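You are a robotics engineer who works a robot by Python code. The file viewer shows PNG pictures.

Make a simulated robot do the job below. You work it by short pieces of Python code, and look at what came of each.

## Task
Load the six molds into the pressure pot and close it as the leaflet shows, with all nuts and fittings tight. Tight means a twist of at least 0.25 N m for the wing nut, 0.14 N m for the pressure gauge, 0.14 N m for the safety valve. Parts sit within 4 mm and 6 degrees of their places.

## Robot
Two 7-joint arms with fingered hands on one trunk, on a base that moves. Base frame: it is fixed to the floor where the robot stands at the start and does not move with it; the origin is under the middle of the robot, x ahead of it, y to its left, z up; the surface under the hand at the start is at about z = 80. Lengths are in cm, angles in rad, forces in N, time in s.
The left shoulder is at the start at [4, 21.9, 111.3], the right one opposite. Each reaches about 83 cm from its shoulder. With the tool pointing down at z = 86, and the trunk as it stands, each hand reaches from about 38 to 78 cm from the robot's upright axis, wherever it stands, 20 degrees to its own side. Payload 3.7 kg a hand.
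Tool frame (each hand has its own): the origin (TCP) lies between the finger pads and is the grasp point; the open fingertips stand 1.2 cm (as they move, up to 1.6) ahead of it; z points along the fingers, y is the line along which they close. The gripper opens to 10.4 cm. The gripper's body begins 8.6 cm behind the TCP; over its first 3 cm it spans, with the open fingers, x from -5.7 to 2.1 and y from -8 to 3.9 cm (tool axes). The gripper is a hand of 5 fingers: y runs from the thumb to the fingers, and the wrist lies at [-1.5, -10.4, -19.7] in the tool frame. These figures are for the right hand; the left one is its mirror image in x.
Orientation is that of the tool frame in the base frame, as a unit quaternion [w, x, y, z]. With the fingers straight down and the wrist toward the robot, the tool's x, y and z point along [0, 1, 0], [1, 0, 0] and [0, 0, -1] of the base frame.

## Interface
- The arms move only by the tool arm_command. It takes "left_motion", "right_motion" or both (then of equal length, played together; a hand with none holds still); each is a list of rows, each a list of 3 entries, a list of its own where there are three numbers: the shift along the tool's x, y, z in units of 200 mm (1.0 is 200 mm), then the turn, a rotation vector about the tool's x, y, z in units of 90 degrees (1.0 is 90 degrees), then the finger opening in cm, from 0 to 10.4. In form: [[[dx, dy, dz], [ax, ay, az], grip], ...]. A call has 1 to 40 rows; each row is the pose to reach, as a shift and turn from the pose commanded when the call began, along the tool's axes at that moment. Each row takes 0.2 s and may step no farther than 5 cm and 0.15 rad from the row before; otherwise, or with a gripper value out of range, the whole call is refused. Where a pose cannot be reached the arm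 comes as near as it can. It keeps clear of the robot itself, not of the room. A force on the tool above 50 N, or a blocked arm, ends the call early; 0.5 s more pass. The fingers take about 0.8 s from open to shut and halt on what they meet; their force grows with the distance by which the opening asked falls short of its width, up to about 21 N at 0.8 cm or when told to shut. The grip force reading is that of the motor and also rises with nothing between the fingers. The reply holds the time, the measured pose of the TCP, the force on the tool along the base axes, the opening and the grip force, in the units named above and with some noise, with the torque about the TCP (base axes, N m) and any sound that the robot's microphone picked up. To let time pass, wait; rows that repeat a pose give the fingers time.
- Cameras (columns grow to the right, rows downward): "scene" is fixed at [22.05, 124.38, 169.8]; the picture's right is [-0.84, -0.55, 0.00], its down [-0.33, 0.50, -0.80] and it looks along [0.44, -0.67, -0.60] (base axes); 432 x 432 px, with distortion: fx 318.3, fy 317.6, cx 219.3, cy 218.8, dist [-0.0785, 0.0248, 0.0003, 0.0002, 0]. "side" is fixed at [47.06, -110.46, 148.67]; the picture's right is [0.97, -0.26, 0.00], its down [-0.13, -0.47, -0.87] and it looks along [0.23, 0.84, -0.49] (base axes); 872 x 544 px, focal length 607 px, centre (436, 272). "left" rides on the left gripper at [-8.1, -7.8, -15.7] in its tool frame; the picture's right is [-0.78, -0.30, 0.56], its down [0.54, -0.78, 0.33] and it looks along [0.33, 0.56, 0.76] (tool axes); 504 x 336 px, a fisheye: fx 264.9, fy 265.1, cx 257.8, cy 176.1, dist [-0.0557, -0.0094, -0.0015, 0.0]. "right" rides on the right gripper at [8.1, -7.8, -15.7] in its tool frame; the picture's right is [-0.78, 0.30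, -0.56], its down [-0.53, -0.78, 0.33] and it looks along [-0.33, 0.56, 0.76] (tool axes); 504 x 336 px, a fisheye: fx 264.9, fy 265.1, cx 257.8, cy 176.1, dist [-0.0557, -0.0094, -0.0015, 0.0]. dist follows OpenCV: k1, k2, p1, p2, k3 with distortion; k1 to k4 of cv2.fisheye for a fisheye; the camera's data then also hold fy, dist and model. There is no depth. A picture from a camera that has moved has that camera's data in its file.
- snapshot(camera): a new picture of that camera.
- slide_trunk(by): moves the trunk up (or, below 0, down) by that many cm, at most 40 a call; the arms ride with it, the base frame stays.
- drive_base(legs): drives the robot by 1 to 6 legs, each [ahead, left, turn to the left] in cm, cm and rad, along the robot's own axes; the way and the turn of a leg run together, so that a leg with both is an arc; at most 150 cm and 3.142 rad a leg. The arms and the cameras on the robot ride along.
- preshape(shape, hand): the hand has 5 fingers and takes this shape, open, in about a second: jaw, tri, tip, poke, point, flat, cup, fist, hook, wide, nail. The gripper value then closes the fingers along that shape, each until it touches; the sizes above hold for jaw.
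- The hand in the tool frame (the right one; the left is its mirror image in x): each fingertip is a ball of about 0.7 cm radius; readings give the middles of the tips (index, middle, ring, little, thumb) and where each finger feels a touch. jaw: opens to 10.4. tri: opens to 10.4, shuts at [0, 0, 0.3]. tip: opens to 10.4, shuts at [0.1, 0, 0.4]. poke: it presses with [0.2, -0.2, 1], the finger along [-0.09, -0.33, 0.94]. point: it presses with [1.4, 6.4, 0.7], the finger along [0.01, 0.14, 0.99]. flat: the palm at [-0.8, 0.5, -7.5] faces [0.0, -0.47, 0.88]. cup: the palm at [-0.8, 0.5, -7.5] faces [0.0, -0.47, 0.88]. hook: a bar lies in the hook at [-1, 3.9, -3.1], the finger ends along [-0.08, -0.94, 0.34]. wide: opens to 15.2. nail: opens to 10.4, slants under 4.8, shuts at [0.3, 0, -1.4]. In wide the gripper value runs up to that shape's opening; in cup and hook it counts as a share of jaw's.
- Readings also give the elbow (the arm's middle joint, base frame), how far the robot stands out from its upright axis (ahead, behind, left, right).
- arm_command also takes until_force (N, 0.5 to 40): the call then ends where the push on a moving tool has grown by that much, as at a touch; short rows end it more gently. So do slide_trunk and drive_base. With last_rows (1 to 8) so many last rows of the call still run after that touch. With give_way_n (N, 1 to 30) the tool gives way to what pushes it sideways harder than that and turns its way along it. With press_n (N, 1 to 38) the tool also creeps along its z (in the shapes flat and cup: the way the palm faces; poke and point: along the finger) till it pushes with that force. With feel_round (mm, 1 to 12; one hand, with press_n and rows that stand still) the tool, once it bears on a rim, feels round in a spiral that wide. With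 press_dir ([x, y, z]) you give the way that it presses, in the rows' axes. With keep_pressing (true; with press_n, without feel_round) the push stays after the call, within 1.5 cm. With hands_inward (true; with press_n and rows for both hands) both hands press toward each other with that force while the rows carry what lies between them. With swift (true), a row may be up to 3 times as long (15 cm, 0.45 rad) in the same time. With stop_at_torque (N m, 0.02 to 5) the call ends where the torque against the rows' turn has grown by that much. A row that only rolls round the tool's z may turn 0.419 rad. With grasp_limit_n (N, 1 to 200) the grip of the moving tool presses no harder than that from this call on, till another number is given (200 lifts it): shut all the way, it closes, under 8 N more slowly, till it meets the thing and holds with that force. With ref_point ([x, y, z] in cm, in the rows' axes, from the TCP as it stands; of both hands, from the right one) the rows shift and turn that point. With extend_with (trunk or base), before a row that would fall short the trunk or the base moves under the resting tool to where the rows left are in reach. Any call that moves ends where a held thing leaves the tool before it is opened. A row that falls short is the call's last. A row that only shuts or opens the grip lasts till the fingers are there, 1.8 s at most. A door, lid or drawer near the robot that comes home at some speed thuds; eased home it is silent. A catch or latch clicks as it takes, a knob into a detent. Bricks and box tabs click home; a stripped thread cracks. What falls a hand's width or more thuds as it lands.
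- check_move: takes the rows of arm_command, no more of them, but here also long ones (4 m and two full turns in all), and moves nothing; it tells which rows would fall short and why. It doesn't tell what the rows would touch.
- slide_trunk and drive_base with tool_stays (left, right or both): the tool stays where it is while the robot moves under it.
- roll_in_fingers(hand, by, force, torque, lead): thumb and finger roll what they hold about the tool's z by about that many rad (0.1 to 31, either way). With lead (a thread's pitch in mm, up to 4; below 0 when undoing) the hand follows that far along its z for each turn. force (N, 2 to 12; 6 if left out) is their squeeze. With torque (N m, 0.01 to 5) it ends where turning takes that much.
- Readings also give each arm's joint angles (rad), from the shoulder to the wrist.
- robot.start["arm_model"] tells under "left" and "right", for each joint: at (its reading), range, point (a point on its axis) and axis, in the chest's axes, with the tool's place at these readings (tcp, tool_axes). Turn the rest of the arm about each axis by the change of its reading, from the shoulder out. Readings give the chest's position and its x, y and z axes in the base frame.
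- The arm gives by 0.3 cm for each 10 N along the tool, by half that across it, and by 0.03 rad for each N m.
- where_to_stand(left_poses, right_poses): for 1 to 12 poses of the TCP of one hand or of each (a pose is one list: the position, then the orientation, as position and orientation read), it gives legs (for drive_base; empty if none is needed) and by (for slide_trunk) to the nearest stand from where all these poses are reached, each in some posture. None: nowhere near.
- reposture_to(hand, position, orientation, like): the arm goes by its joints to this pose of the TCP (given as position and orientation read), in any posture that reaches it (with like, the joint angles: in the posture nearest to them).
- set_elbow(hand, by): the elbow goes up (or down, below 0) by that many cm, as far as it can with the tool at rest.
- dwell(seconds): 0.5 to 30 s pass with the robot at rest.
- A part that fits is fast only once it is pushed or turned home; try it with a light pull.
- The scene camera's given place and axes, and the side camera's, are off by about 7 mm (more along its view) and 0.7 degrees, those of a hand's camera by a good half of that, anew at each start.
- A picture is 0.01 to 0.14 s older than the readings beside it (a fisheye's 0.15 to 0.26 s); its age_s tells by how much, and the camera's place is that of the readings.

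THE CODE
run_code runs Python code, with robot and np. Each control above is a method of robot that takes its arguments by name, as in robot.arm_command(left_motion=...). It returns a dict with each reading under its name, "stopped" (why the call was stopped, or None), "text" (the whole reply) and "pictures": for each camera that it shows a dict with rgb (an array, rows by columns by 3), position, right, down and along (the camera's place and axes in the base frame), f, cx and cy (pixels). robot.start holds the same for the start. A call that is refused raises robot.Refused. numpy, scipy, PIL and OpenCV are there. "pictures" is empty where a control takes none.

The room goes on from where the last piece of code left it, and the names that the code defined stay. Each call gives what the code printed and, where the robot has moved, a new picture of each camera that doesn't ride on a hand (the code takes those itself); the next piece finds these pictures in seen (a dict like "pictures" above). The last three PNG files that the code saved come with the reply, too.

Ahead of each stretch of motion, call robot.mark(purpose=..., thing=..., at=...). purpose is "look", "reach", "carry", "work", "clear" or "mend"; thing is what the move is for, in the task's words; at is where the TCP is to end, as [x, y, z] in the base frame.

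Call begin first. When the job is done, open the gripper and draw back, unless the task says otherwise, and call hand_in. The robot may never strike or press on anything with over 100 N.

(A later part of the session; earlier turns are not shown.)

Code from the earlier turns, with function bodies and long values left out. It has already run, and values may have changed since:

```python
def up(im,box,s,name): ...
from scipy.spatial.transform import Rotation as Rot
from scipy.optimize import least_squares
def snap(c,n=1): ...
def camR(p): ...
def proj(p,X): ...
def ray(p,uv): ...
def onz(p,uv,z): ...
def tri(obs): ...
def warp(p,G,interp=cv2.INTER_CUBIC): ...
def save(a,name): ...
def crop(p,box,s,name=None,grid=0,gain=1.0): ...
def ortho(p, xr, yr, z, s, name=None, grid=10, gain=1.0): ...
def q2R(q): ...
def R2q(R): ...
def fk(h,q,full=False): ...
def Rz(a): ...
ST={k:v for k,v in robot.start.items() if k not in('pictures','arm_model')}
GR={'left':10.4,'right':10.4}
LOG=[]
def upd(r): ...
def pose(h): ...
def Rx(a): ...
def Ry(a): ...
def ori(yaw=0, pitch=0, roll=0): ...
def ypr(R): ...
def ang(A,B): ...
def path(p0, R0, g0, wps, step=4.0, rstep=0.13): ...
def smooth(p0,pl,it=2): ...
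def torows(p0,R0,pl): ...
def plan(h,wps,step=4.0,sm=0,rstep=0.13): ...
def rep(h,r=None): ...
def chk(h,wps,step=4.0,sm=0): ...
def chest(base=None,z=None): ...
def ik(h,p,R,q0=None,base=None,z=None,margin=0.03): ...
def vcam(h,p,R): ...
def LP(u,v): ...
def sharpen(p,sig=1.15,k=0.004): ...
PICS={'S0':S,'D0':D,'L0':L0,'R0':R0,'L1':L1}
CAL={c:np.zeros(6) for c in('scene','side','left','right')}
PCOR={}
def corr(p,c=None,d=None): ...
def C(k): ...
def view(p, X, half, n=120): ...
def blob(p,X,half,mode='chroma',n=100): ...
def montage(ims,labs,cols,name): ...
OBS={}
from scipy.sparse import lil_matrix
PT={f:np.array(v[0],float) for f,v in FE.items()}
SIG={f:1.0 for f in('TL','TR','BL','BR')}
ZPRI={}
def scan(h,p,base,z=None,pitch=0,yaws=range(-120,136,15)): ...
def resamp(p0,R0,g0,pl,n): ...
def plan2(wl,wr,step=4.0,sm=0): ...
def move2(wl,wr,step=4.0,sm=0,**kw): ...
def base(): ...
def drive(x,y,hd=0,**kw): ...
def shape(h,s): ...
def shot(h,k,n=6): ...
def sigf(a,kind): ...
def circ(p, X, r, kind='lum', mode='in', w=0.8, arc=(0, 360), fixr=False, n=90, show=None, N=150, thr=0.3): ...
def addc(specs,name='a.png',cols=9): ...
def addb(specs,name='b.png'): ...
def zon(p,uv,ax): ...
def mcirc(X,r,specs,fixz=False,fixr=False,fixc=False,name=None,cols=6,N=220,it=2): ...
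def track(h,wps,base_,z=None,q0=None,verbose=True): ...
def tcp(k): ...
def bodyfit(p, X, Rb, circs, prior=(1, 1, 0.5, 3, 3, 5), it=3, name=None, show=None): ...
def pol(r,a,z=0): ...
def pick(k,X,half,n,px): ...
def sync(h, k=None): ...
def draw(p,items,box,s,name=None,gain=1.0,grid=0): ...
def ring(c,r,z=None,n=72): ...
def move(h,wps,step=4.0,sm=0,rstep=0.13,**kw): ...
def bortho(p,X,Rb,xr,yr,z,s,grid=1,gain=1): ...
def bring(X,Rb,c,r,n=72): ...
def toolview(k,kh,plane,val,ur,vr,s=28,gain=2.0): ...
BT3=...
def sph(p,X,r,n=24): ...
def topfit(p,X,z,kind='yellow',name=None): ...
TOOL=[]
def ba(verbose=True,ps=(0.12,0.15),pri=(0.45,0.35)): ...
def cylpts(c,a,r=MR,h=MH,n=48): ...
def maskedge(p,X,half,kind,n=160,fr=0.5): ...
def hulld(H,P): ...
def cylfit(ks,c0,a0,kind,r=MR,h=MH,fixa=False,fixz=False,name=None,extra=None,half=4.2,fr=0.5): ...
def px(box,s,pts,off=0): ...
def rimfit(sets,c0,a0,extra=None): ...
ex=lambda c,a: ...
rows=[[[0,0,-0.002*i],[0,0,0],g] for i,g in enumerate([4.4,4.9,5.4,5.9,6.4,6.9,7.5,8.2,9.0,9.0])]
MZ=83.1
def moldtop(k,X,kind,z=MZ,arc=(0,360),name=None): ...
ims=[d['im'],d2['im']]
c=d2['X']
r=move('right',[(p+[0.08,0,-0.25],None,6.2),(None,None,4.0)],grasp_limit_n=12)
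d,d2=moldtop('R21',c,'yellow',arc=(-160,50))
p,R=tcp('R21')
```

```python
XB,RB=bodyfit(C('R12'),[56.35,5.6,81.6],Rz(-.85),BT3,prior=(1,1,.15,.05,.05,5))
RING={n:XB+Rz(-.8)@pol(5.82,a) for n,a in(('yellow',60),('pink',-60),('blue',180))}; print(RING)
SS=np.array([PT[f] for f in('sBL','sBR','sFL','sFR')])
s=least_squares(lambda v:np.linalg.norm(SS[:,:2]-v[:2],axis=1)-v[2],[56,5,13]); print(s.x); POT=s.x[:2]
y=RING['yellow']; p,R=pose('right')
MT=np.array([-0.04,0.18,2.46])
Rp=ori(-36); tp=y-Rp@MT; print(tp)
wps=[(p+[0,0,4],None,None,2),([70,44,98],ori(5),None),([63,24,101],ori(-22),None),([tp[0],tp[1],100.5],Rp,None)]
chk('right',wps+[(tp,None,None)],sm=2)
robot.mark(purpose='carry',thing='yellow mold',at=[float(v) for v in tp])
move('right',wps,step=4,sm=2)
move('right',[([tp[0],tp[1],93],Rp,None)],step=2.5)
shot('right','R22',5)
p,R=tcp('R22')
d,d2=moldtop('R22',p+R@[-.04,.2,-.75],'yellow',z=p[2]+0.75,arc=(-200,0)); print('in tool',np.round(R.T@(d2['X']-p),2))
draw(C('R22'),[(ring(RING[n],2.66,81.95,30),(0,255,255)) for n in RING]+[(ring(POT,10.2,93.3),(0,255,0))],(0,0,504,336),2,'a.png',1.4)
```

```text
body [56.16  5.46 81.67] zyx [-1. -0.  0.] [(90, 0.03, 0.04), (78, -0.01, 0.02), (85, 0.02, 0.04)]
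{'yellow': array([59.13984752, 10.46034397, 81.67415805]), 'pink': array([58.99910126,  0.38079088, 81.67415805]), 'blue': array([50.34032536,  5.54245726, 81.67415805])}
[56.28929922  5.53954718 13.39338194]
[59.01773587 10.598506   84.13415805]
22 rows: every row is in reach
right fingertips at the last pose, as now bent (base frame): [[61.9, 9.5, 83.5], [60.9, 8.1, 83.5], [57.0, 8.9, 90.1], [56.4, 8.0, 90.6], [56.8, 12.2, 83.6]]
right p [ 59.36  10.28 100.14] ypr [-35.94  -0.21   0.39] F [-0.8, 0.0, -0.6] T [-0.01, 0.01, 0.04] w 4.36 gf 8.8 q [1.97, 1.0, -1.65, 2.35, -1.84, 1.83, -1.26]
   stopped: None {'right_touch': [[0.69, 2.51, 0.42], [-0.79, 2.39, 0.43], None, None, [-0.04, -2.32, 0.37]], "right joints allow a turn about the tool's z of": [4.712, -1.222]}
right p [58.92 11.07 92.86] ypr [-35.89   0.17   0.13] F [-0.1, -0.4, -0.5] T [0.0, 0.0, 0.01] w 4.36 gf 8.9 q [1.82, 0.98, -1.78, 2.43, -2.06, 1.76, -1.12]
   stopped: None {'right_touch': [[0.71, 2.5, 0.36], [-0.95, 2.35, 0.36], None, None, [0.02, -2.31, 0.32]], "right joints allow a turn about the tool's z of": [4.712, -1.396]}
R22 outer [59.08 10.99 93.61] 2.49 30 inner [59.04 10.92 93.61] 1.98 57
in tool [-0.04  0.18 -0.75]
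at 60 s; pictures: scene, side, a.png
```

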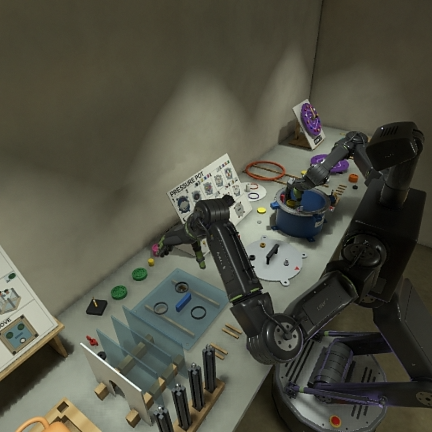

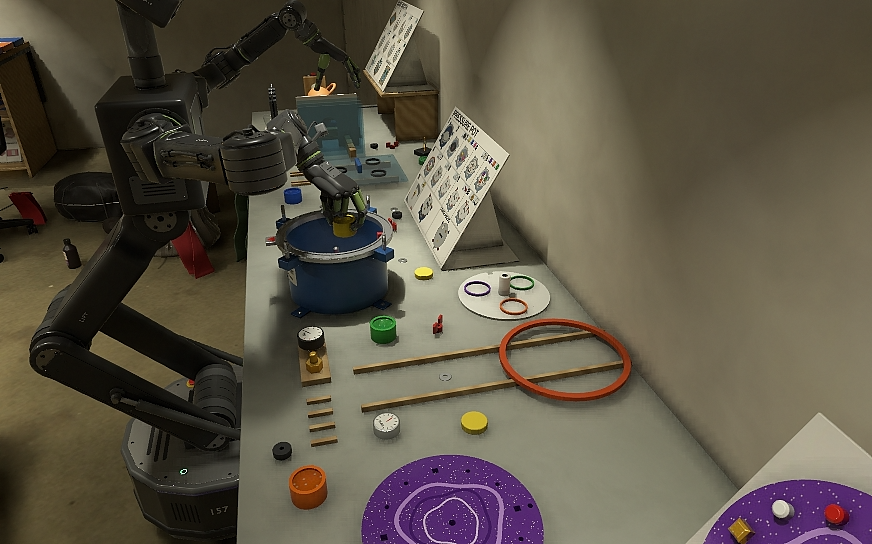

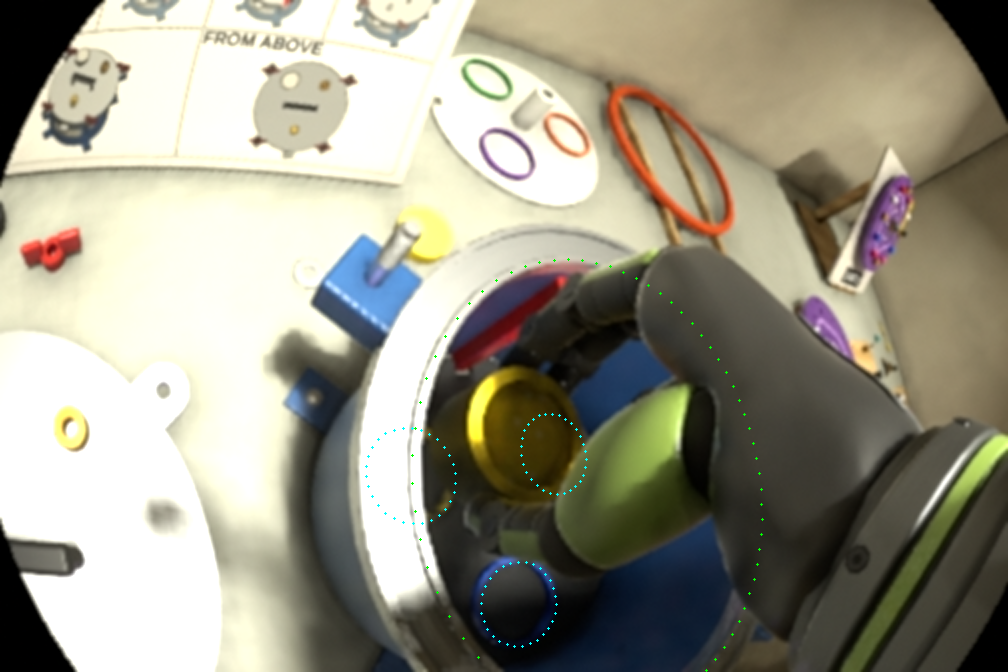

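```python
CG={'pot':np.array(POT,float)}          # circle groups: centre
CC={'lip':['pot',93.3,10.22],'gro':['pot',93.6,11.45],'flo':['pot',81.15,9.95]}   # group, z, r
EDG={}
def adde(specs,name='a.png',cols=7,N=220):
    ims=[];labs=[]
    for cn,k,kind,mode,o in specs:
        g,z,r=CC[cn]; p=C(k); d=circ(p,[*CG[g],z],r,kind,mode,**{'fixr':True,'N':N,**o})
        if d is None: print(cn,k,'none'); continue
        E=d['E'][np.abs(np.linalg.norm(d['E']-d['X'][:2],axis=1)-r)<0.1]
        if len(E)<4: print(cn,k,'few'); continue
        E=E[np.linspace(0,len(E)-1,min(len(E),10)).astype(int)]
        EDG[cn,k]=proj(p,np.c_[E,np.full(len(E),z)]); ims.append(d['im']); labs.append(cn+' '+k)
    if name and ims: montage(ims,labs,cols,name)
def eres(p,uv,c,z,r):
    d=ray(p,uv); t=(z-p['position'][2])/d[:,2]; Q=p['position'][:2]+d[:,:2]*t[:,None]-c; rr=np.linalg.norm(Q,axis=1)
    P=np.c_[c+Q/rr[:,None]*r,np.full(len(rr),z)]; tg=np.c_[-Q[:,1],Q[:,0],np.zeros(len(rr))]/rr[:,None]
    a=proj(p,P); b=proj(p,P+0.05*tg)-a; b/=np.linalg.norm(b,axis=1,keepdims=True); e=uv-a
    return e[:,0]*b[:,1]-e[:,1]*b[:,0]
def ba(verbose=True,ps=(0.15,0.15),pri=(0.45,0.35),its=6):
    from collections import Counter
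    cnt=Counter(f for f,k in OBS); fs=[f for f in PT if cnt[f]>=2]
    ob=[(f,k) for f,k in OBS if f in fs]
    pk=sorted({k for f,k in ob}|{k for c,k in EDG}); hp=[k for k in pk if PICS[k]['name'] in('left','right')]
    cams=list(CAL); idx={}; x0=[]
    for c in cams: idx['c',c]=len(x0); x0+=list(CAL[c])
    for k in hp: idx['p',k]=len(x0); x0+=list(PCOR.get(k,np.zeros(6)))
    for f in fs: idx['f',f]=len(x0); x0+=list(PT[f])
    for g in CG: idx['g',g]=len(x0); x0+=list(CG[g])
    for c in CC: idx['k',c]=len(x0); x0+=CC[c][1:]
    x0=np.array(x0,float)
    byp={k:[f for f,kk in ob if kk==k] for k in pk}; bye={k:[c for c,kk in EDG if kk==k] for k in pk}
    TW=[]
    for k,kh,Xt_,uv,s in TOOL:
        p,R=tcp(kh); TW.append((k,p+R@Xt_,uv,s))
    def res(x,sp=None):
        out=[]; n=0
        def dep(m,*keys):
            nonlocal n
            if sp is not None:
                for key,l in keys: sp[n:n+m,idx[key]:idx[key]+l]=1
            n+=m
        for k in pk:
            p=PICS[k]; i=idx['c',p['name']]; d=x[idx['p',k]:idx['p',k]+6] if k in hp else None
            q=corr(p,x[i:i+6],d); dk=[(('c',p['name']),6)]+([(('p',k),6)] if k in hp else [])
            if byp[k]:
                X=np.array([x[idx['f',f]:idx['f',f]+3] for f in byp[k]])
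                e=(proj(q,X)-np.array([OBS[f,k] for f in byp[k]]))/np.array([SIG.get(f,0.35) for f in byp[k]])[:,None]
                out.append(e.ravel())
                for f in byp[k]: dep(2,(('f',f),3),*dk)
            for c in bye[k]:
                g=CC[c][0]; j=idx['k',c]; out.append(eres(q,EDG[c,k],x[idx['g',g]:idx['g',g]+2],x[j],x[j+1])/0.7); dep(len(EDG[c,k]),(('g',g),2),(('k',c),2),*dk)
        for k,X,uv,s in TW:
            p=PICS[k]; i=idx['c',p['name']]; out.append((proj(corr(p,x[i:i+6]),X)-uv)/s); dep(2,(('c',p['name']),6))
        for c in cams:
            s=np.array([pri[0]*.8,pri[0]*.8,pri[0]*1.4,pri[1],pri[1],pri[1]])*(1 if c in('left','right') else 1.8); out.append(x[idx['c',c]:idx['c',c]+6]/s); dep(6,(('c',c),6))
        for k in hp: out.append(x[idx['p',k]:idx['p',k]+6]/np.repeat(ps,3)); dep(6,(('p',k),6))
        for f,(z,s) in ZPRI.items():
            if f in fs: out.append([(x[idx['f',f]+2]-z)/s]); dep(1,(('f',f),3))
        for c in CC: j=idx['k',c]; out.append((x[j:j+2]-x0[j:j+2])/0.5); dep(2,(('k',c),2))
        for g in CG: j=idx['g',g]; out.append((x[j:j+2]-x0[j:j+2])/1.0); dep(2,(('g',g),2))
        return np.concatenate(out)
    m=len(res(x0)); sp=lil_matrix((m,len(x0))); res(x0,sp)
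    from scipy.optimize._numdiff import approx_derivative,group_columns
    sp=sp.tocsr(); grp=group_columns(sp); x=x0.copy()
    for it in range(its):
        r=res(x); J=approx_derivative(res,x,method='2-point',sparsity=(sp,grp),abs_step=1e-5).toarray()
        w=1/np.sqrt(1+(r/2.5)**2) if it>0 else np.ones(m)
        H=(J*w[:,None]).T@(J*w[:,None]); x=x-np.linalg.solve(H+1e-6*np.eye(len(x)),(J*w[:,None]).T@(r*w))
    for c in cams: CAL[c]=x[idx['c',c]:idx['c',c]+6].copy()
    for k in hp: PCOR[k]=x[idx['p',k]:idx['p',k]+6].copy()
    for f in fs: PT[f]=x[idx['f',f]:idx['f',f]+3].copy()
    for g in CG: CG[g]=x[idx['g',g]:idx['g',g]+2].copy()
    for c in CC: CC[c][1:]=[float(v) for v in x[idx['k',c]:idx['k',c]+2]]
    es={(f,k):proj(C(k),PT[f])-OBS[f,k] for f,k in ob}
    ee={(c,k):float(np.sqrt(np.mean(eres(C(k),uv,CG[CC[c][0]],*CC[c][1:])**2))) for (c,k),uv in EDG.items()}
    print('rms',np.round(np.sqrt(np.mean([e@e/2 for e in es.values()])),3),'big',[(k,np.round(e,1).tolist()) for k,e in es.items() if np.linalg.norm(e)>3*SIG.get(k[0],.35)],[(k,round(e,1)) for k,e in ee.items() if e>0.9])
    if verbose:
        print({c:np.round(CAL[c],2).tolist() for c in cams})
        print({g:np.round(v,2).tolist() for g,v in CG.items()},{c:np.round(v[1:],2).tolist() for c,v in CC.items()})
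def ctcp(k):
    # TCP from the picture's refined pose
    p=PICS[k]; q=C(k); h=p['name']; q0=corr(p); p0,R0=tcp(k)
    Q=camR(q).T@camR(q0); return q['position']+Q@(p0-q0['position']),Q@R0
adde([('flo','L0','lum','in',dict(arc=(-90,90))),('flo','R0','lum','in',dict(arc=(-40,130))),('flo','L3','lum','in',dict(arc=(30,100))),('flo','R1','lum','in',dict(arc=(10,60))),('flo','L2','lum','in',dict(arc=(-100,-5))),
('lip','R1','dark','ridge',dict(arc=(-110,-25),w=.3)),('lip','L2','dark','ridge',dict(arc=(60,150),w=.4)),('lip','R22','dark','ridge',dict(arc=(30,130),w=.35)),('lip','R11','dark','ridge',dict(arc=(-30,70),w=.3)),('lip','R12','dark','ridge',dict(arc=(30,130),w=.3)),
('gro','R1','dark','ridge',dict(arc=(-15,30),w=.4)),('gro','L0','dark','ridge',dict(arc=(-60,60),w=.5)),('gro','D0','dark','ridge',dict(arc=(40,140),w=.6)),('gro','R22','dark','ridge',dict(arc=(-20,25),w=.4)),('gro','R12','dark','ridge',dict(arc=(-60,10),w=.4)),('gro','R9','dark','ridge',dict(arc=(-80,-10),w=.4))],cols=8,N=190)
addc([('tY',RING['yellow']+[0,0,.35],2.7,'yellow','ridge','R12'),('tK',RING['pink']+[0,0,.35],2.7,'red','ridge','R12'),('tB',RING['blue']+[0,0,.35],2.7,'blue','ridge','R12 R22'),
('rP',None,2.7,'purple','ridge','R22'),('rO',None,2.7,'red','ridge','R22'),('rG',None,2.7,'green','ridge','R22')],None)
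addb([('pY',None,2.2,'chroma','R22 R12'),('h1',[65.0,23.8,80.6],1.0,'dark','R22 R12 R7 R9 L2')],'b.png')
OBS['sBL','R22']=np.array([203.5,115.0]); OBS['sBL','R12']=np.array([98.2,184.0])
ZPRI['tB']=(81.95,0.15)
ba()
print('pcor',np.round(PCOR['R22'],2),np.round(PCOR['R12'],2),'tcp',np.round(ctcp('R22')[0],2),ypr(ctcp('R22')[1]),LOG[-1]['right_position'])
XB,RB=bodyfit(C('R12'),[56.35,5.6,81.6],Rz(-.85),[(c,2.7,a,b,o) for c,r,a,b,o in [(pol(5.88,60,.35),0,'yellow','ridge',{}),(pol(5.88,-60,.35),0,'red','ridge',{}),(pol(5.88,180,.35),0,'blue','ridge',{})]],prior=(1,1,.15,.05,.05,5))
for f,kind in(('tY','yellow'),('tK','red'),('tB','blue')): d=circ(C('R12'),[*PT[f][:2],PT['tB'][2]],2.7,kind,'ridge'); print(f,np.round(d['X'],2),round(d['r'],2))
```

```text
lip R22 none
tY z82.02 R12:59.14,10.42 r2.69 n85
tK z82.02 R12:59.00,0.34 r2.65 n77
tB z82.02 R12:50.31,5.56 r2.69 n80 | R22:50.59,5.85 r2.65 n48
rP z80.72 R22:84.53,-3.43 r2.60 n90
rO z80.73 R22:89.40,-12.12 r2.59 n82
rG z80.73 R22:94.50,-3.59 r2.59 n76
rms 0.232 big [] []
{'scene': [0.04, -0.12, 1.51, -0.46, 0.18, -0.62], 'side': [-0.24, 0.09, 0.46, 0.07, 0.02, -0.09], 'left': [0.07, 0.05, 0.7, 0.18, -0.21, 0.04], 'right': [-0.17, 0.21, 0.14, 0.25, -0.1, -0.16]}
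{'pot': [56.26, 5.49]} {'lip': [93.45, 10.3], 'gro': [93.5, 11.62], 'flo': [81.21, 9.96]}
pcor [ 0.19  0.01 -0.22 -0.01 -0.01 -0.02] [-0.14  0.03  0.07  0.35 -0.19 -0.31] tcp [58.82 11.04 93.13] [-35.9    0.19   0.13] [58.91, 11.03, 92.89]
body [56.21  5.34 81.19] zyx [-1.2 -0.   0. ] [(90, 0.02, 0.03), (78, -0.02, 0.02), (85, 0.01, 0.04)]
tY [59.24 10.45 81.95] 2.69
tK [59.07  0.4  81.95] 2.64
tB [50.42  5.63 81.95] 2.68
at 60 s; pictures: a.png, b.png
```

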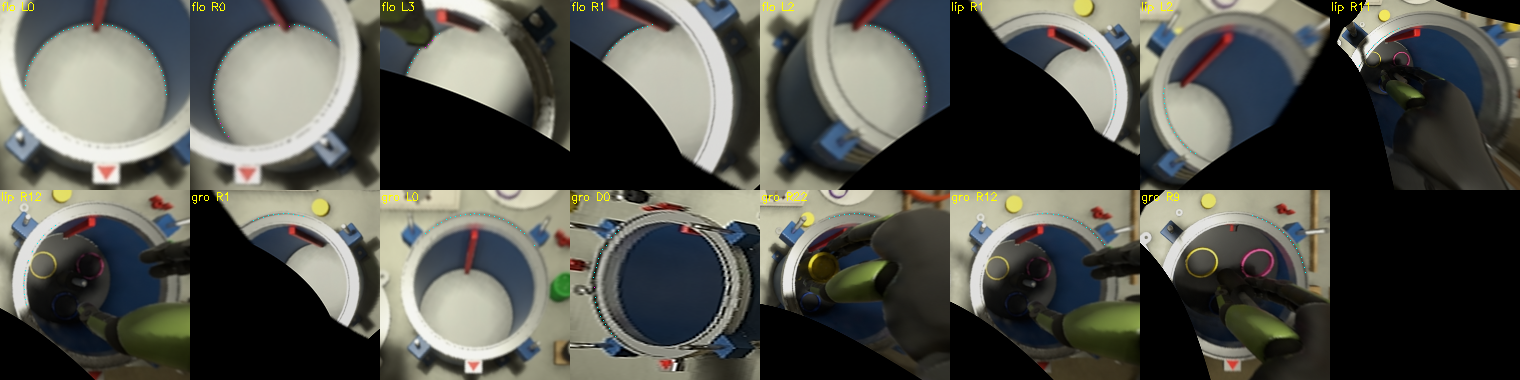

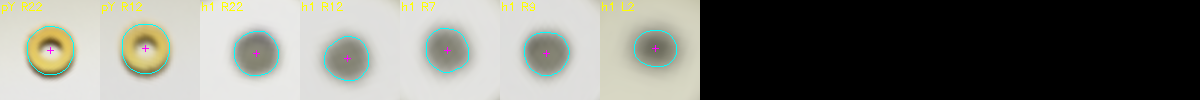

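```python
def setpose(h,p,R=None):
    ST[h+'_position']=[float(v) for v in p]
    if R is not None: ST[h+'_orientation']=R2q(R)
RING={'yellow':np.array([59.26,10.48,81.6]),'pink':np.array([59.09,0.38,81.6]),'blue':np.array([50.42,5.6,81.6])}
setpose('right',[58.86,11.04,93.0])
tp=RING['yellow']-Rp@MT; print(tp)
r=move('right',[([tp[0],tp[1],91.5],Rp,None),([tp[0],tp[1],85.6],Rp,None)],step=1.2,until_force=4)
print(r['right_position'])
shot('right','R23',5); shot('side','D12',3)
draw(C('R23'),[(ring(RING[n],2.7,81.95,30),(0,255,255)) for n in RING]+[(ring(CG['pot'],10.3,93.45),(0,255,0)),(ring(CG['pot'],11.62,93.5),(0,255,0)),(PT['sBL'],(255,0,255))],(0,0,504,336),2,'a.png',1.4)
```

```text
[59.13788835 10.61816203 84.06      ]
right p [59.01 10.16 85.88] ypr [-36.01   0.05  -0.47] F [0.0, -0.2, -1.0] T [-0.02, 0.02, 0.0] w 4.36 gf 8.5 q [1.65, 0.98, -1.9, 2.4, -2.31, 1.68, -1.06]
   stopped: None {'right_touch': [[0.68, 2.44, 0.36], [-0.81, 2.38, 0.4], None, None, [0.0, -2.25, 0.28]], "right joints allow a turn about the tool's z of": [4.712, -1.396]}
[58.95, 10.16, 85.85]
at 64 s; pictures: scene, side, a.png
```

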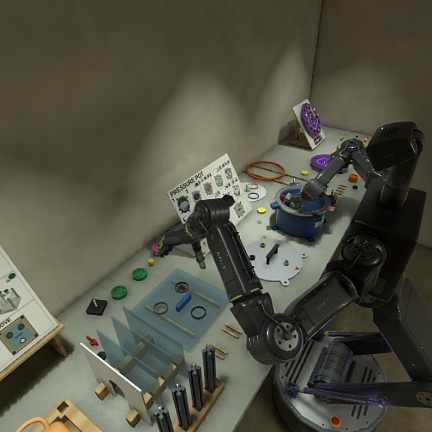

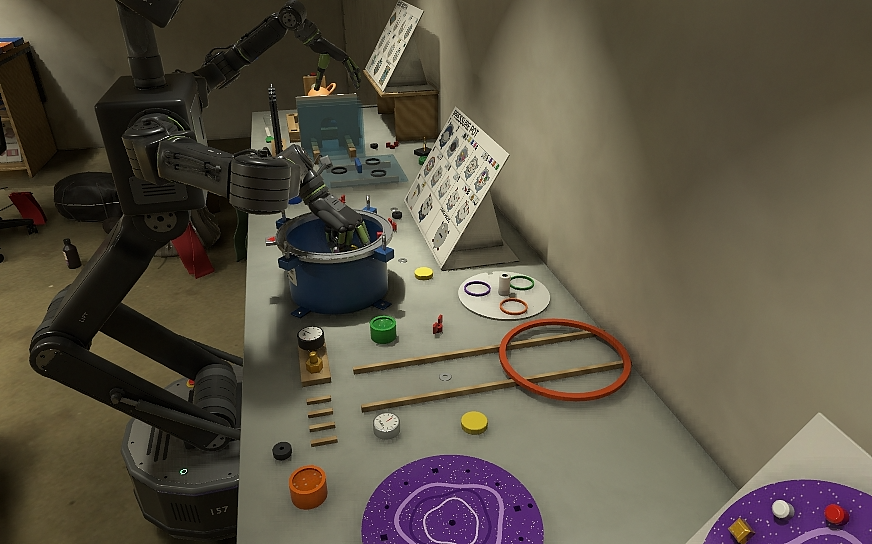

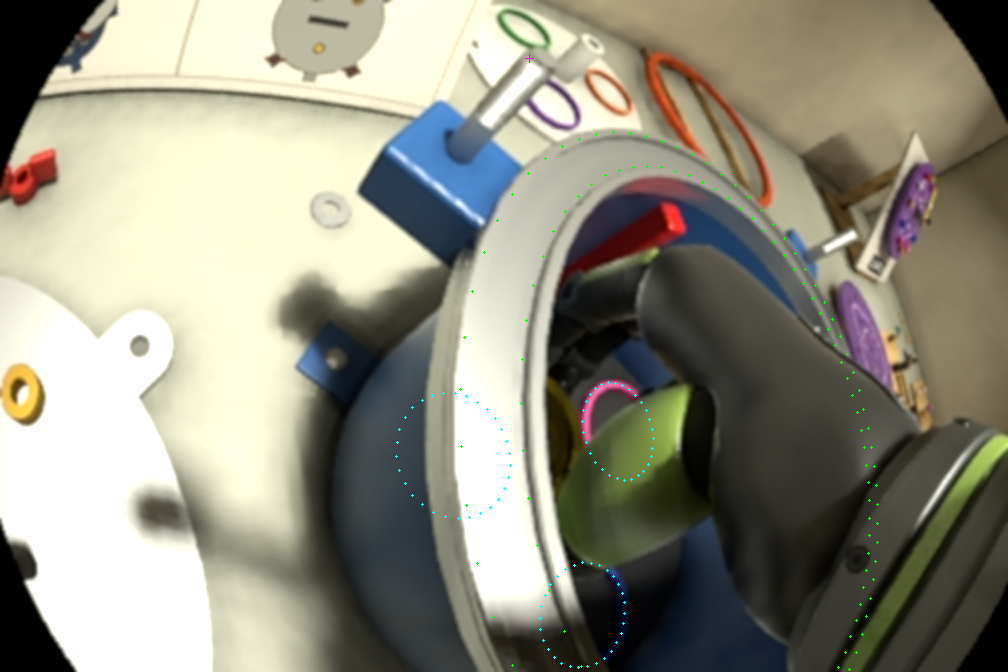

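```python
def sync(h,k=None,r=None):
    if k is None:
        p=robot.snapshot(camera=h)['pictures'][h]; p['name']=h
    else: p=PICS[k]
    pp,R=tcp(p)
    if r is not None:
        pp=(pp+np.array(r[h+'_position']))/2; R2=q2R(r[h+'_orientation']); R=R@Rot.from_rotvec(Rot.from_matrix(R.T@R2).as_rotvec()/2).as_matrix()
    setpose(h,pp,R)
def move(h,wps,step=4.0,sm=0,rstep=0.13,**kw):
    rows=plan(h,wps,step,sm,rstep)
    r=upd(robot.arm_command(**{h+'_motion':rows},**kw)); GR[h]=rows[-1][2]
    sync(h,r=r); rep(h,r); return r
def rep(h,r=None):
    p,R=pose(h)
    print(h,'p',np.round(p,2).tolist(),'ypr',np.round(ypr(R),1).tolist(),'F',ST.get(h+'_contact_force'),'T',ST.get(h+'_wrist_torque'),'w',ST[h+'_grip_width'],'gf',ST[h+'_gripper_force'],'q',np.round(ST[h+'_joint angles'],2).tolist())
    if r is not None:
        std=set(robot.start.keys())
        ex={k:v for k,v in r.items() if k not in std and 'joints allow' not in k and not k.startswith('stopped') and not (k.endswith('mean force') and not k.startswith(h))}
        if r['stopped'] or ex: print('    ',(r['stopped'] or '')[:160],ex)
setpose('right',[58.98,10.18,85.87])
r=move('right',[([tp[0],tp[1]-0.03,85.1],Rp,None)],step=0.4)
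```

```text
right p [59.15, 10.61, 84.98] ypr [-36.4, 0.1, 0.0] F [0.6, 1.5, -0.4] T [0.02, 0.0, 0.0] w 4.36 gf 8.5 q [1.62, 0.96, -1.91, 2.38, -2.33, 1.68, -1.03]
      {'right_touch': [[0.75, 2.52, 0.41], [-0.79, 2.51, 0.42], None, None, [-0.03, -2.32, 0.31]]}
at 65 s; pictures: scene, side
```

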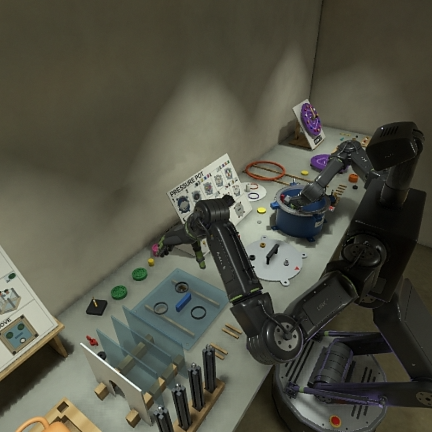

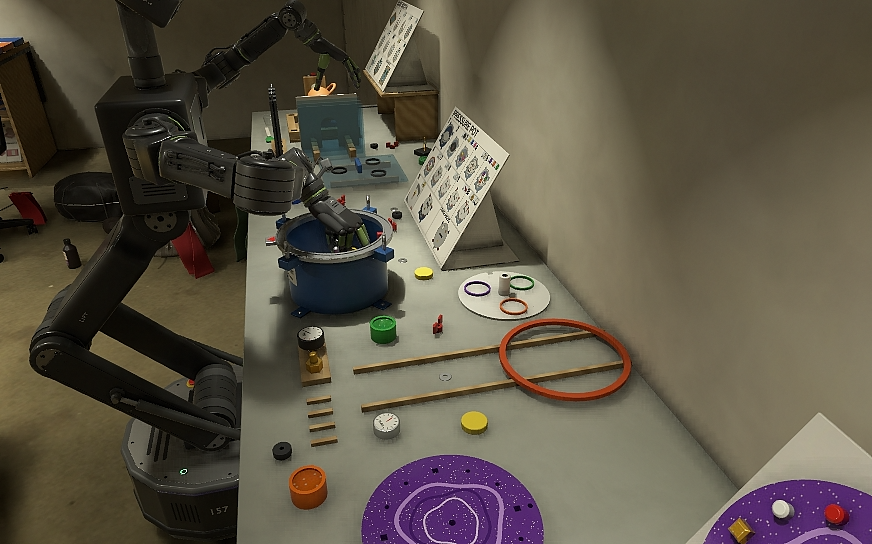

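```python
r=move('right',[([tp[0],tp[1],83.6],None,None)],step=0.25,until_force=3.5)
shot('right','R24',3)
crop(PICS['R24'],(150,80,400,336),3,'a.png',gain=1.6)
```

```text
right p [59.05, 10.74, 84.71] ypr [-36.4, 0.0, -0.0] F [-0.8, -0.5, 1.3] T [0.05, 0.07, 0.02] w 4.28 gf 8.7 q [1.61, 0.96, -1.91, 2.38, -2.34, 1.67, -1.03]
     stopped in row 4 (right hand): the force on the tool changed by as much as was asked; the commanded pose now lies on the row's line, as far along as the tool go {'right_touch': [[0.66, 2.53, 0.37], [-0.72, 2.43, 0.4], None, None, [0.15, -2.42, 0.24]]}
at 66 s; pictures: scene, side, a.png
```

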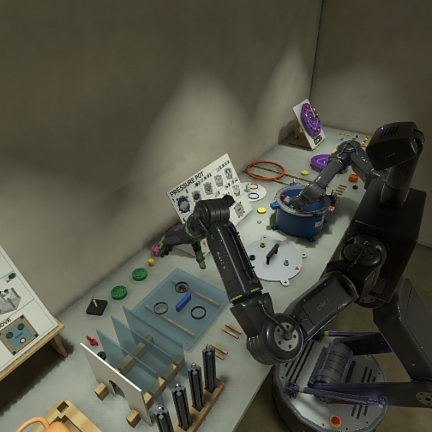

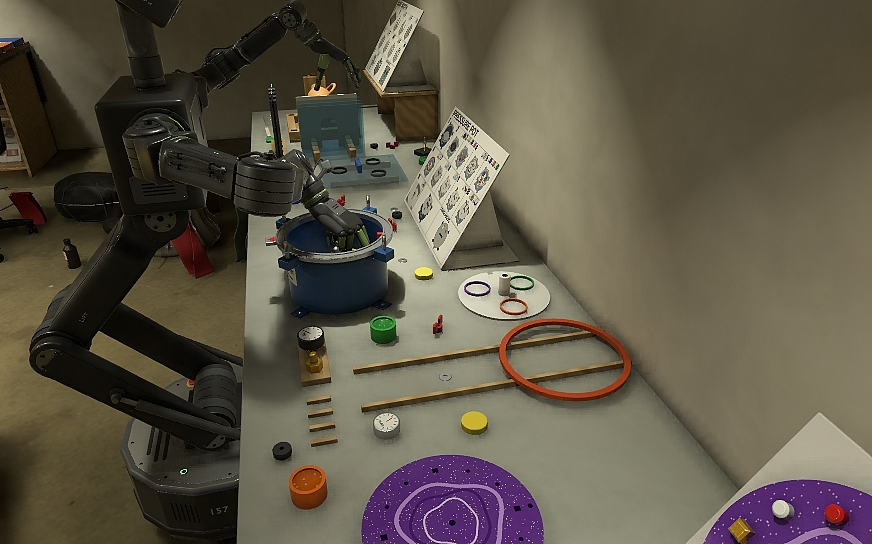

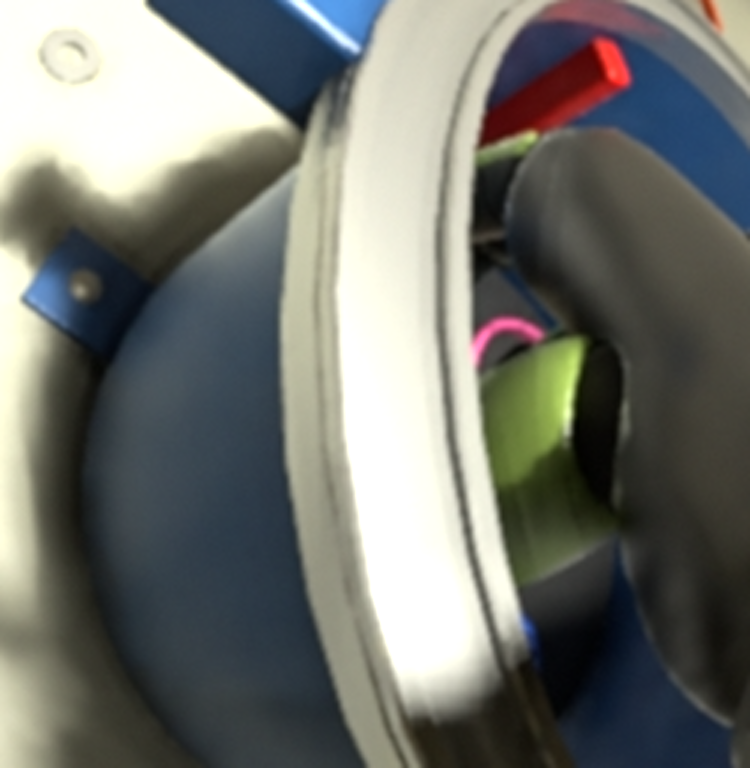

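```python
p,R=pose('right')
r=move('right',[(p+[0.1,-0.08,0.25],None,None),(p+[0.2,-0.17,0.15],None,None),(p+[0.2,-0.17,-1.1],None,None)],step=0.25,until_force=3.5)
```

```text
right p [59.33, 10.61, 84.11] ypr [-36.4, 0.2, 0.0] F [-0.2, 0.3, 1.3] T [-0.06, 0.01, 0.0] w 4.33 gf 8.4 q [1.6, 0.96, -1.92, 2.37, -2.36, 1.66, -1.03]
     stopped in row 8 (right hand): the force on the tool changed by as much as was asked; the commanded pose now lies on the row's line, as far along as the tool go {'right_touch': [[0.67, 2.49, 0.43], [-0.83, 2.35, 0.31], None, None, [0.01, -2.43, 0.29]]}
at 68 s; pictures: scene, side
```

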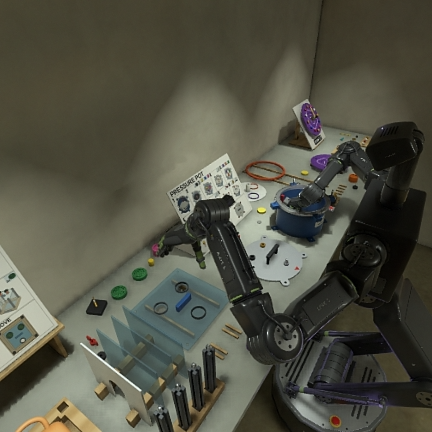

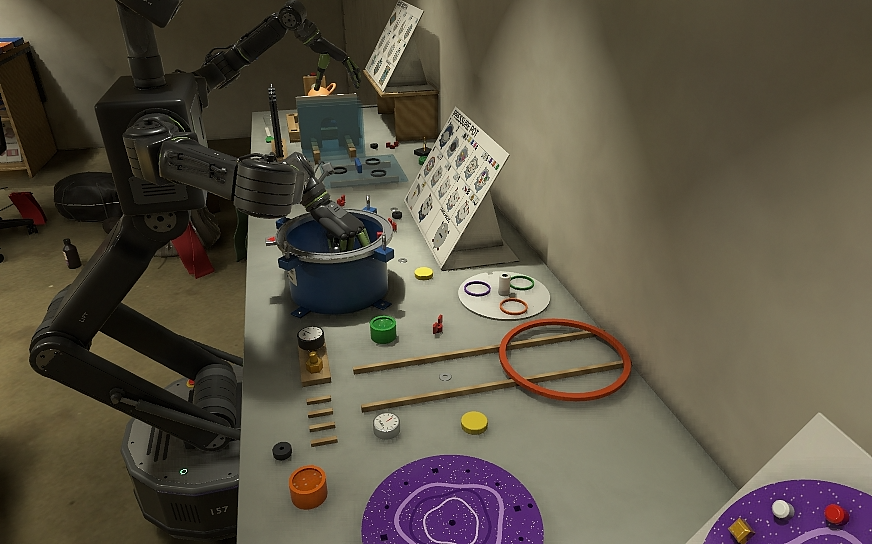

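```python
robot.mark(purpose='clear',thing='yellow mold',at=[57,5,103])
p,R=pose('right')
r=move('right',[(None,None,5.7),(None,None,5.7),(p+[0,-0.1,3],None,5.7,1.5),(p+[-0.6,-1.0,12],None,5.7),([56,4,103],ori(-25),5.7)],step=3)
shot('right','R25',5)
crop(PICS['R25'],(0,60,380,336),3,'a.png',gain=1.4)
for yw in(-100,-80,-60):
    track('left',[([60,70,100],ori(-30)),([49.65,57.83,90],ori(yw)),([49.65,57.83,82.4],ori(yw)),([50,35,101],ori(-82)),([50.4,5.6,101],ori(-84)),([50.4,5.6,84],ori(-84))],None)
```

```text
right p [56.26, 3.66, 102.81] ypr [-24.7, -0.3, 0.2] F [0.0, 0.0, 0.1] T [-0.03, 0.0, 0.01] w 5.66 gf 0.1 q [2.01, 1.36, -1.53, 2.42, -1.8, 1.74, -1.73]
   l [60, 70, 100] [-30.0, -0.0, 0.0] err 0.0 [1.36, 1.58, -1.08, 2.06, 1.73, -1.18, -0.03] el [26.0, 88.0, 112.0]
   l [49.6, 57.8, 90.0] [-100.0, -0.0, 0.0] err 0.0 [1.2, 1.41, -1.24, 2.22, 2.05, -1.22, -1.04] el [31.0, 87.0, 110.0]
   l [49.6, 57.8, 82.4] [-100.0, -0.0, 0.0] err 0.0 [1.05, 1.37, -1.35, 2.16, 1.92, -1.06, -1.15] el [32.0, 87.0, 108.0]
   l [50, 35, 101] [-82.0, -0.0, 0.0] err 0.0 [1.61, 0.64, -1.25, 2.27, 1.67, -1.19, 0.25] el [51.0, 74.0, 113.0]
   l [50.4, 5.6, 101.0] [-84.0, -0.0, 0.0] err 0.0 [1.7, -0.31, -1.39, 1.4, 1.49, -1.11, 0.3] el [54.0, 45.0, 116.0]
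   l [50.4, 5.6, 84.0] [-84.0, -0.0, 0.0] err 0.0 [1.41, -0.3, -1.69, 1.42, 1.22, -0.86, 0.35] el [54.0, 45.0, 107.0]
   l [60, 70, 100] [-30.0, -0.0, 0.0] err 0.0 [1.36, 1.58, -1.08, 2.06, 1.73, -1.18, -0.03] el [26.0, 88.0, 112.0]
   l [49.6, 57.8, 90.0] [-80.0, -0.0, 0.0] err 0.0 [1.2, 1.53, -1.26, 2.33, 1.92, -1.01, -0.71] el [28.0, 88.0, 111.0]
   l [49.6, 57.8, 82.4] [-80.0, -0.0, 0.0] err 0.0 [1.04, 1.48, -1.4, 2.28, 1.76, -0.83, -0.8] el [29.0, 88.0, 109.0]
   l [50, 35, 101] [-82.0, -0.0, 0.0] err 0.0 [1.6, 0.64, -1.24, 2.27, 1.67, -1.19, 0.25] el [51.0, 74.0, 113.0]
   l [50.4, 5.6, 101.0] [-84.0, -0.0, 0.0] err 0.0 [1.7, -0.31, -1.38, 1.4, 1.49, -1.11, 0.3] el [54.0, 45.0, 116.0]
   l [50.4, 5.6, 84.0] [-84.0, -0.0, 0.0] err 0.0 [1.41, -0.3, -1.69, 1.42, 1.22, -0.86, 0.35] el [54.0, 45.0, 107.0]
   l [60, 70, 100] [-30.0, -0.0, 0.0] err 0.0 [1.36, 1.58, -1.08, 2.06, 1.73, -1.18, -0.03] el [26.0, 88.0, 112.0]
   l [49.6, 57.8, 90.0] [-60.0, -0.0, 0.0] err 0.0 [1.19, 1.61, -1.28, 2.46, 1.66, -0.87, -0.26] el [25.0, 88.0, 112.0]
   l [49.6, 57.8, 82.4] [-60.0, -0.0, 0.0] err 0.0 [1.03, 1.56, -1.44, 2.4, 1.41, -0.67, -0.25] el [27.0, 88.0, 110.0]
   l [50, 35, 101] [-82.0, -0.0, 0.0] err 0.0 [1.59, 0.64, -1.23, 2.27, 1.66, -1.2, 0.25] el [51.0, 74.0, 113.0]
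   l [50.4, 5.6, 101.0] [-84.0, -0.0, 0.0] err 0.0 [1.69, -0.31, -1.38, 1.4, 1.48, -1.12, 0.3] el [54.0, 45.0, 115.0]
   l [50.4, 5.6, 84.0] [-84.0, -0.0, 0.0] err 0.0 [1.4, -0.3, -1.68, 1.42, 1.21, -0.87, 0.35] el [54.0, 45.0, 106.0]
at 72 s; pictures: scene, side, a.png
```

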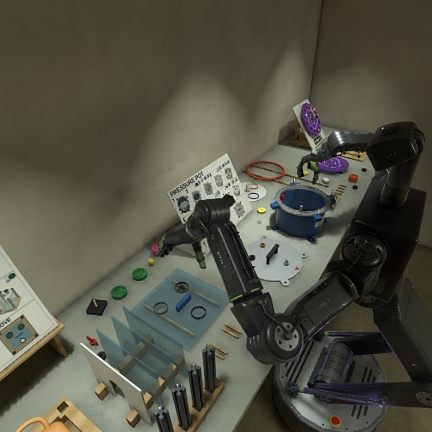

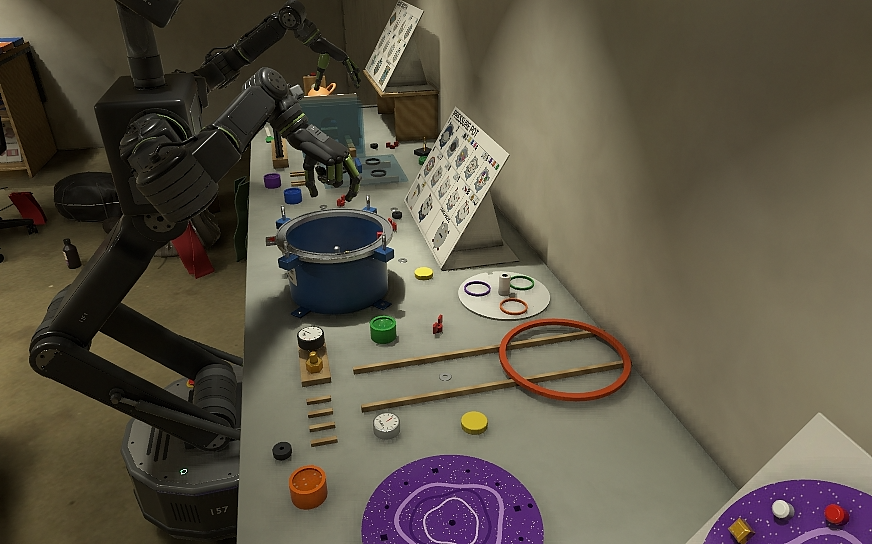

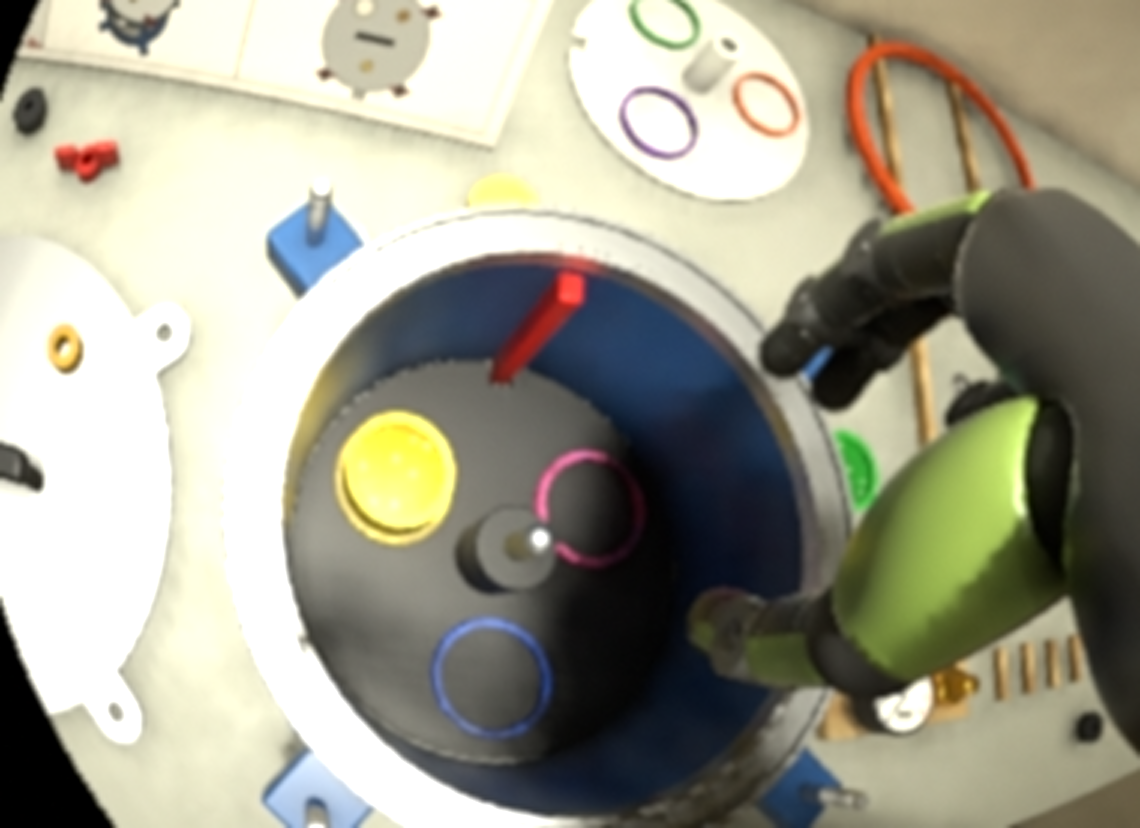

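```python
addc([('tK',None,2.7,'red','ridge','R25'),('tB',None,2.7,'blue','ridge','R25'),('rP',None,2.7,'purple','ridge','R25'),('rO',None,2.7,'red','ridge','R25')],None)
addb([('pY',None,2.2,'chroma','R25'),('h1',None,1.0,'dark','R25'),('h2',[46.5,25.0,80.6],1.0,'dark','R25 L2'),('knob',None,3,'dark','R25')],None)
OBS['sBL','R25']=px((0,60),3,[(321,186)])[0]; OBS['rib','R25']=px((0,60),3,[(571,288)])[0]
PT['pin']=np.array([56.3,5.5,89.5]); OBS['pin','R25']=px((0,60),3,[(540,539)])[0]; OBS['pin','R12']=np.array([216.7,240.3]); SIG['pin']=0.5
ZPRI['tB']=(81.9,0.1); ZPRI['tK']=(81.9,0.1)
ba()
print({f:np.round(PT[f],2).tolist() for f in('tK','tB','pin','h1','h2','blue','pink','rib')})
d=circ(C('R25'),[59.3,10.5,84.75],2.0,'blue','out',w=0.4); print(d['X'],d['r'],d['n'])
d=circ(C('R25'),[59.3,10.5,82.1],2.7,'yellow','ridge',w=0.3,arc=(100,220),fixr=True); print(d['X'],d['r'],d['n'])
b=PT['blue']
robot.mark(purpose='reach',thing='blue mold',at=[b[0],b[1],82.4])
shape('left','tri')
wl=[([56,64,98],ori(-40),7.5),([b[0],b[1],88],ori(-65),7.5)]; wr=[([62,-17,104],ori(-15),5.7)]
print(robot.check_move(**plan2(wl,wr,sm=2))['text'])
sync('left')
move2(wl,wr,sm=2)
shot('left','L6',5); sync('left','L6')
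d,d2=moldtop('L6',b,'blue',arc=(0,360))
save(np.hstack([crop(PICS['L6'],(0,60,504,310),2),d['im'][:250].repeat(2,0).repeat(2,1)]),'a.png')
```

```text
tK z82.02 R25:59.22,0.39 r2.69 n45
tB z81.95 R25:50.67,5.62 r2.68 n90
rP z80.71 R25:84.79,-3.83 r2.63 n90
rO z80.72 R25:89.67,-12.57 r2.62 n90
rms 0.254 big [(('sBL', 'R12'), [-0.4, -1.7]), (('sBL', 'R25'), [-0.3, 1.8])] []
{'scene': [0.06, -0.1, 1.57, -0.46, 0.19, -0.64], 'side': [-0.24, 0.13, 0.48, 0.07, 0.01, -0.09], 'left': [0.07, 0.05, 0.72, 0.17, -0.21, 0.03], 'right': [-0.19, 0.22, 0.13, 0.23, -0.11, -0.19]}
{'pot': [56.27, 5.5]} {'lip': [93.46, 10.31], 'gro': [93.46, 11.63], 'flo': [81.21, 9.95]}
{'tK': [59.11, 0.43, 81.91], 'tB': [50.49, 5.7, 81.97], 'pin': [56.22, 5.71, 90.21], 'h1': [64.94, 23.66, 80.69], 'h2': [46.38, 25.22, 80.79], 'blue': [49.64, 57.83, 81.6], 'pink': [97.73, 55.03, 81.48], 'rib': [65.77, 5.34, 91.88]}
[59.39883799 10.56526752 84.75      ] 2.5178634462215483 76
[59.39962918 10.49617234 82.1       ] 2.7 17
tri 10.18 [[-0.93, 5.75, 0.27], [0.89, 5.82, 0.5], [2.46, -0.77, -5.06], [3.7, -0.88, -5.59], [0.02, -6.0, 0.23]]
every row is in reach
left fingertips at the last pose, as now bent (base frame): [[51.4, 52.3, 87.7], [53.0, 53.0, 87.6], [51.7, 59.7, 93.0], [52.7, 60.3, 93.6], [47.2, 63.4, 87.8]]
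right fingertips at the last pose, as now bent (base frame): [[65.4, -16.9, 103.7], [65.0, -18.7, 103.7], [60.4, -19.1, 109.6], [59.9, -20.1, 110.3], [58.2, -15.9, 103.8]]
left p [49.62, 57.63, 87.74] ypr [-64.8, -0.2, 0.2] F [-0.3, 0.0, 0.1] T [-0.01, -0.02, 0.01] w 7.35 gf 0.0 q [1.03, 1.59, -1.21, 2.43, 1.67, -0.84, -0.38]
right p [61.96, -16.97, 104.17] ypr [-15.3, 0.2, 0.1] F [-0.4, -0.3, 0.0] T [0.01, 0.02, 0.01] w 5.66 gf 0.1 q [1.9, 1.61, -1.48, 1.8, -1.76, 1.4, -2.7]
L6 outer [49.61 57.85 83.1 ] 2.45 85 inner [49.66 57.83 83.1 ] 1.97 85
at 76 s; pictures: scene, side, a.png
```

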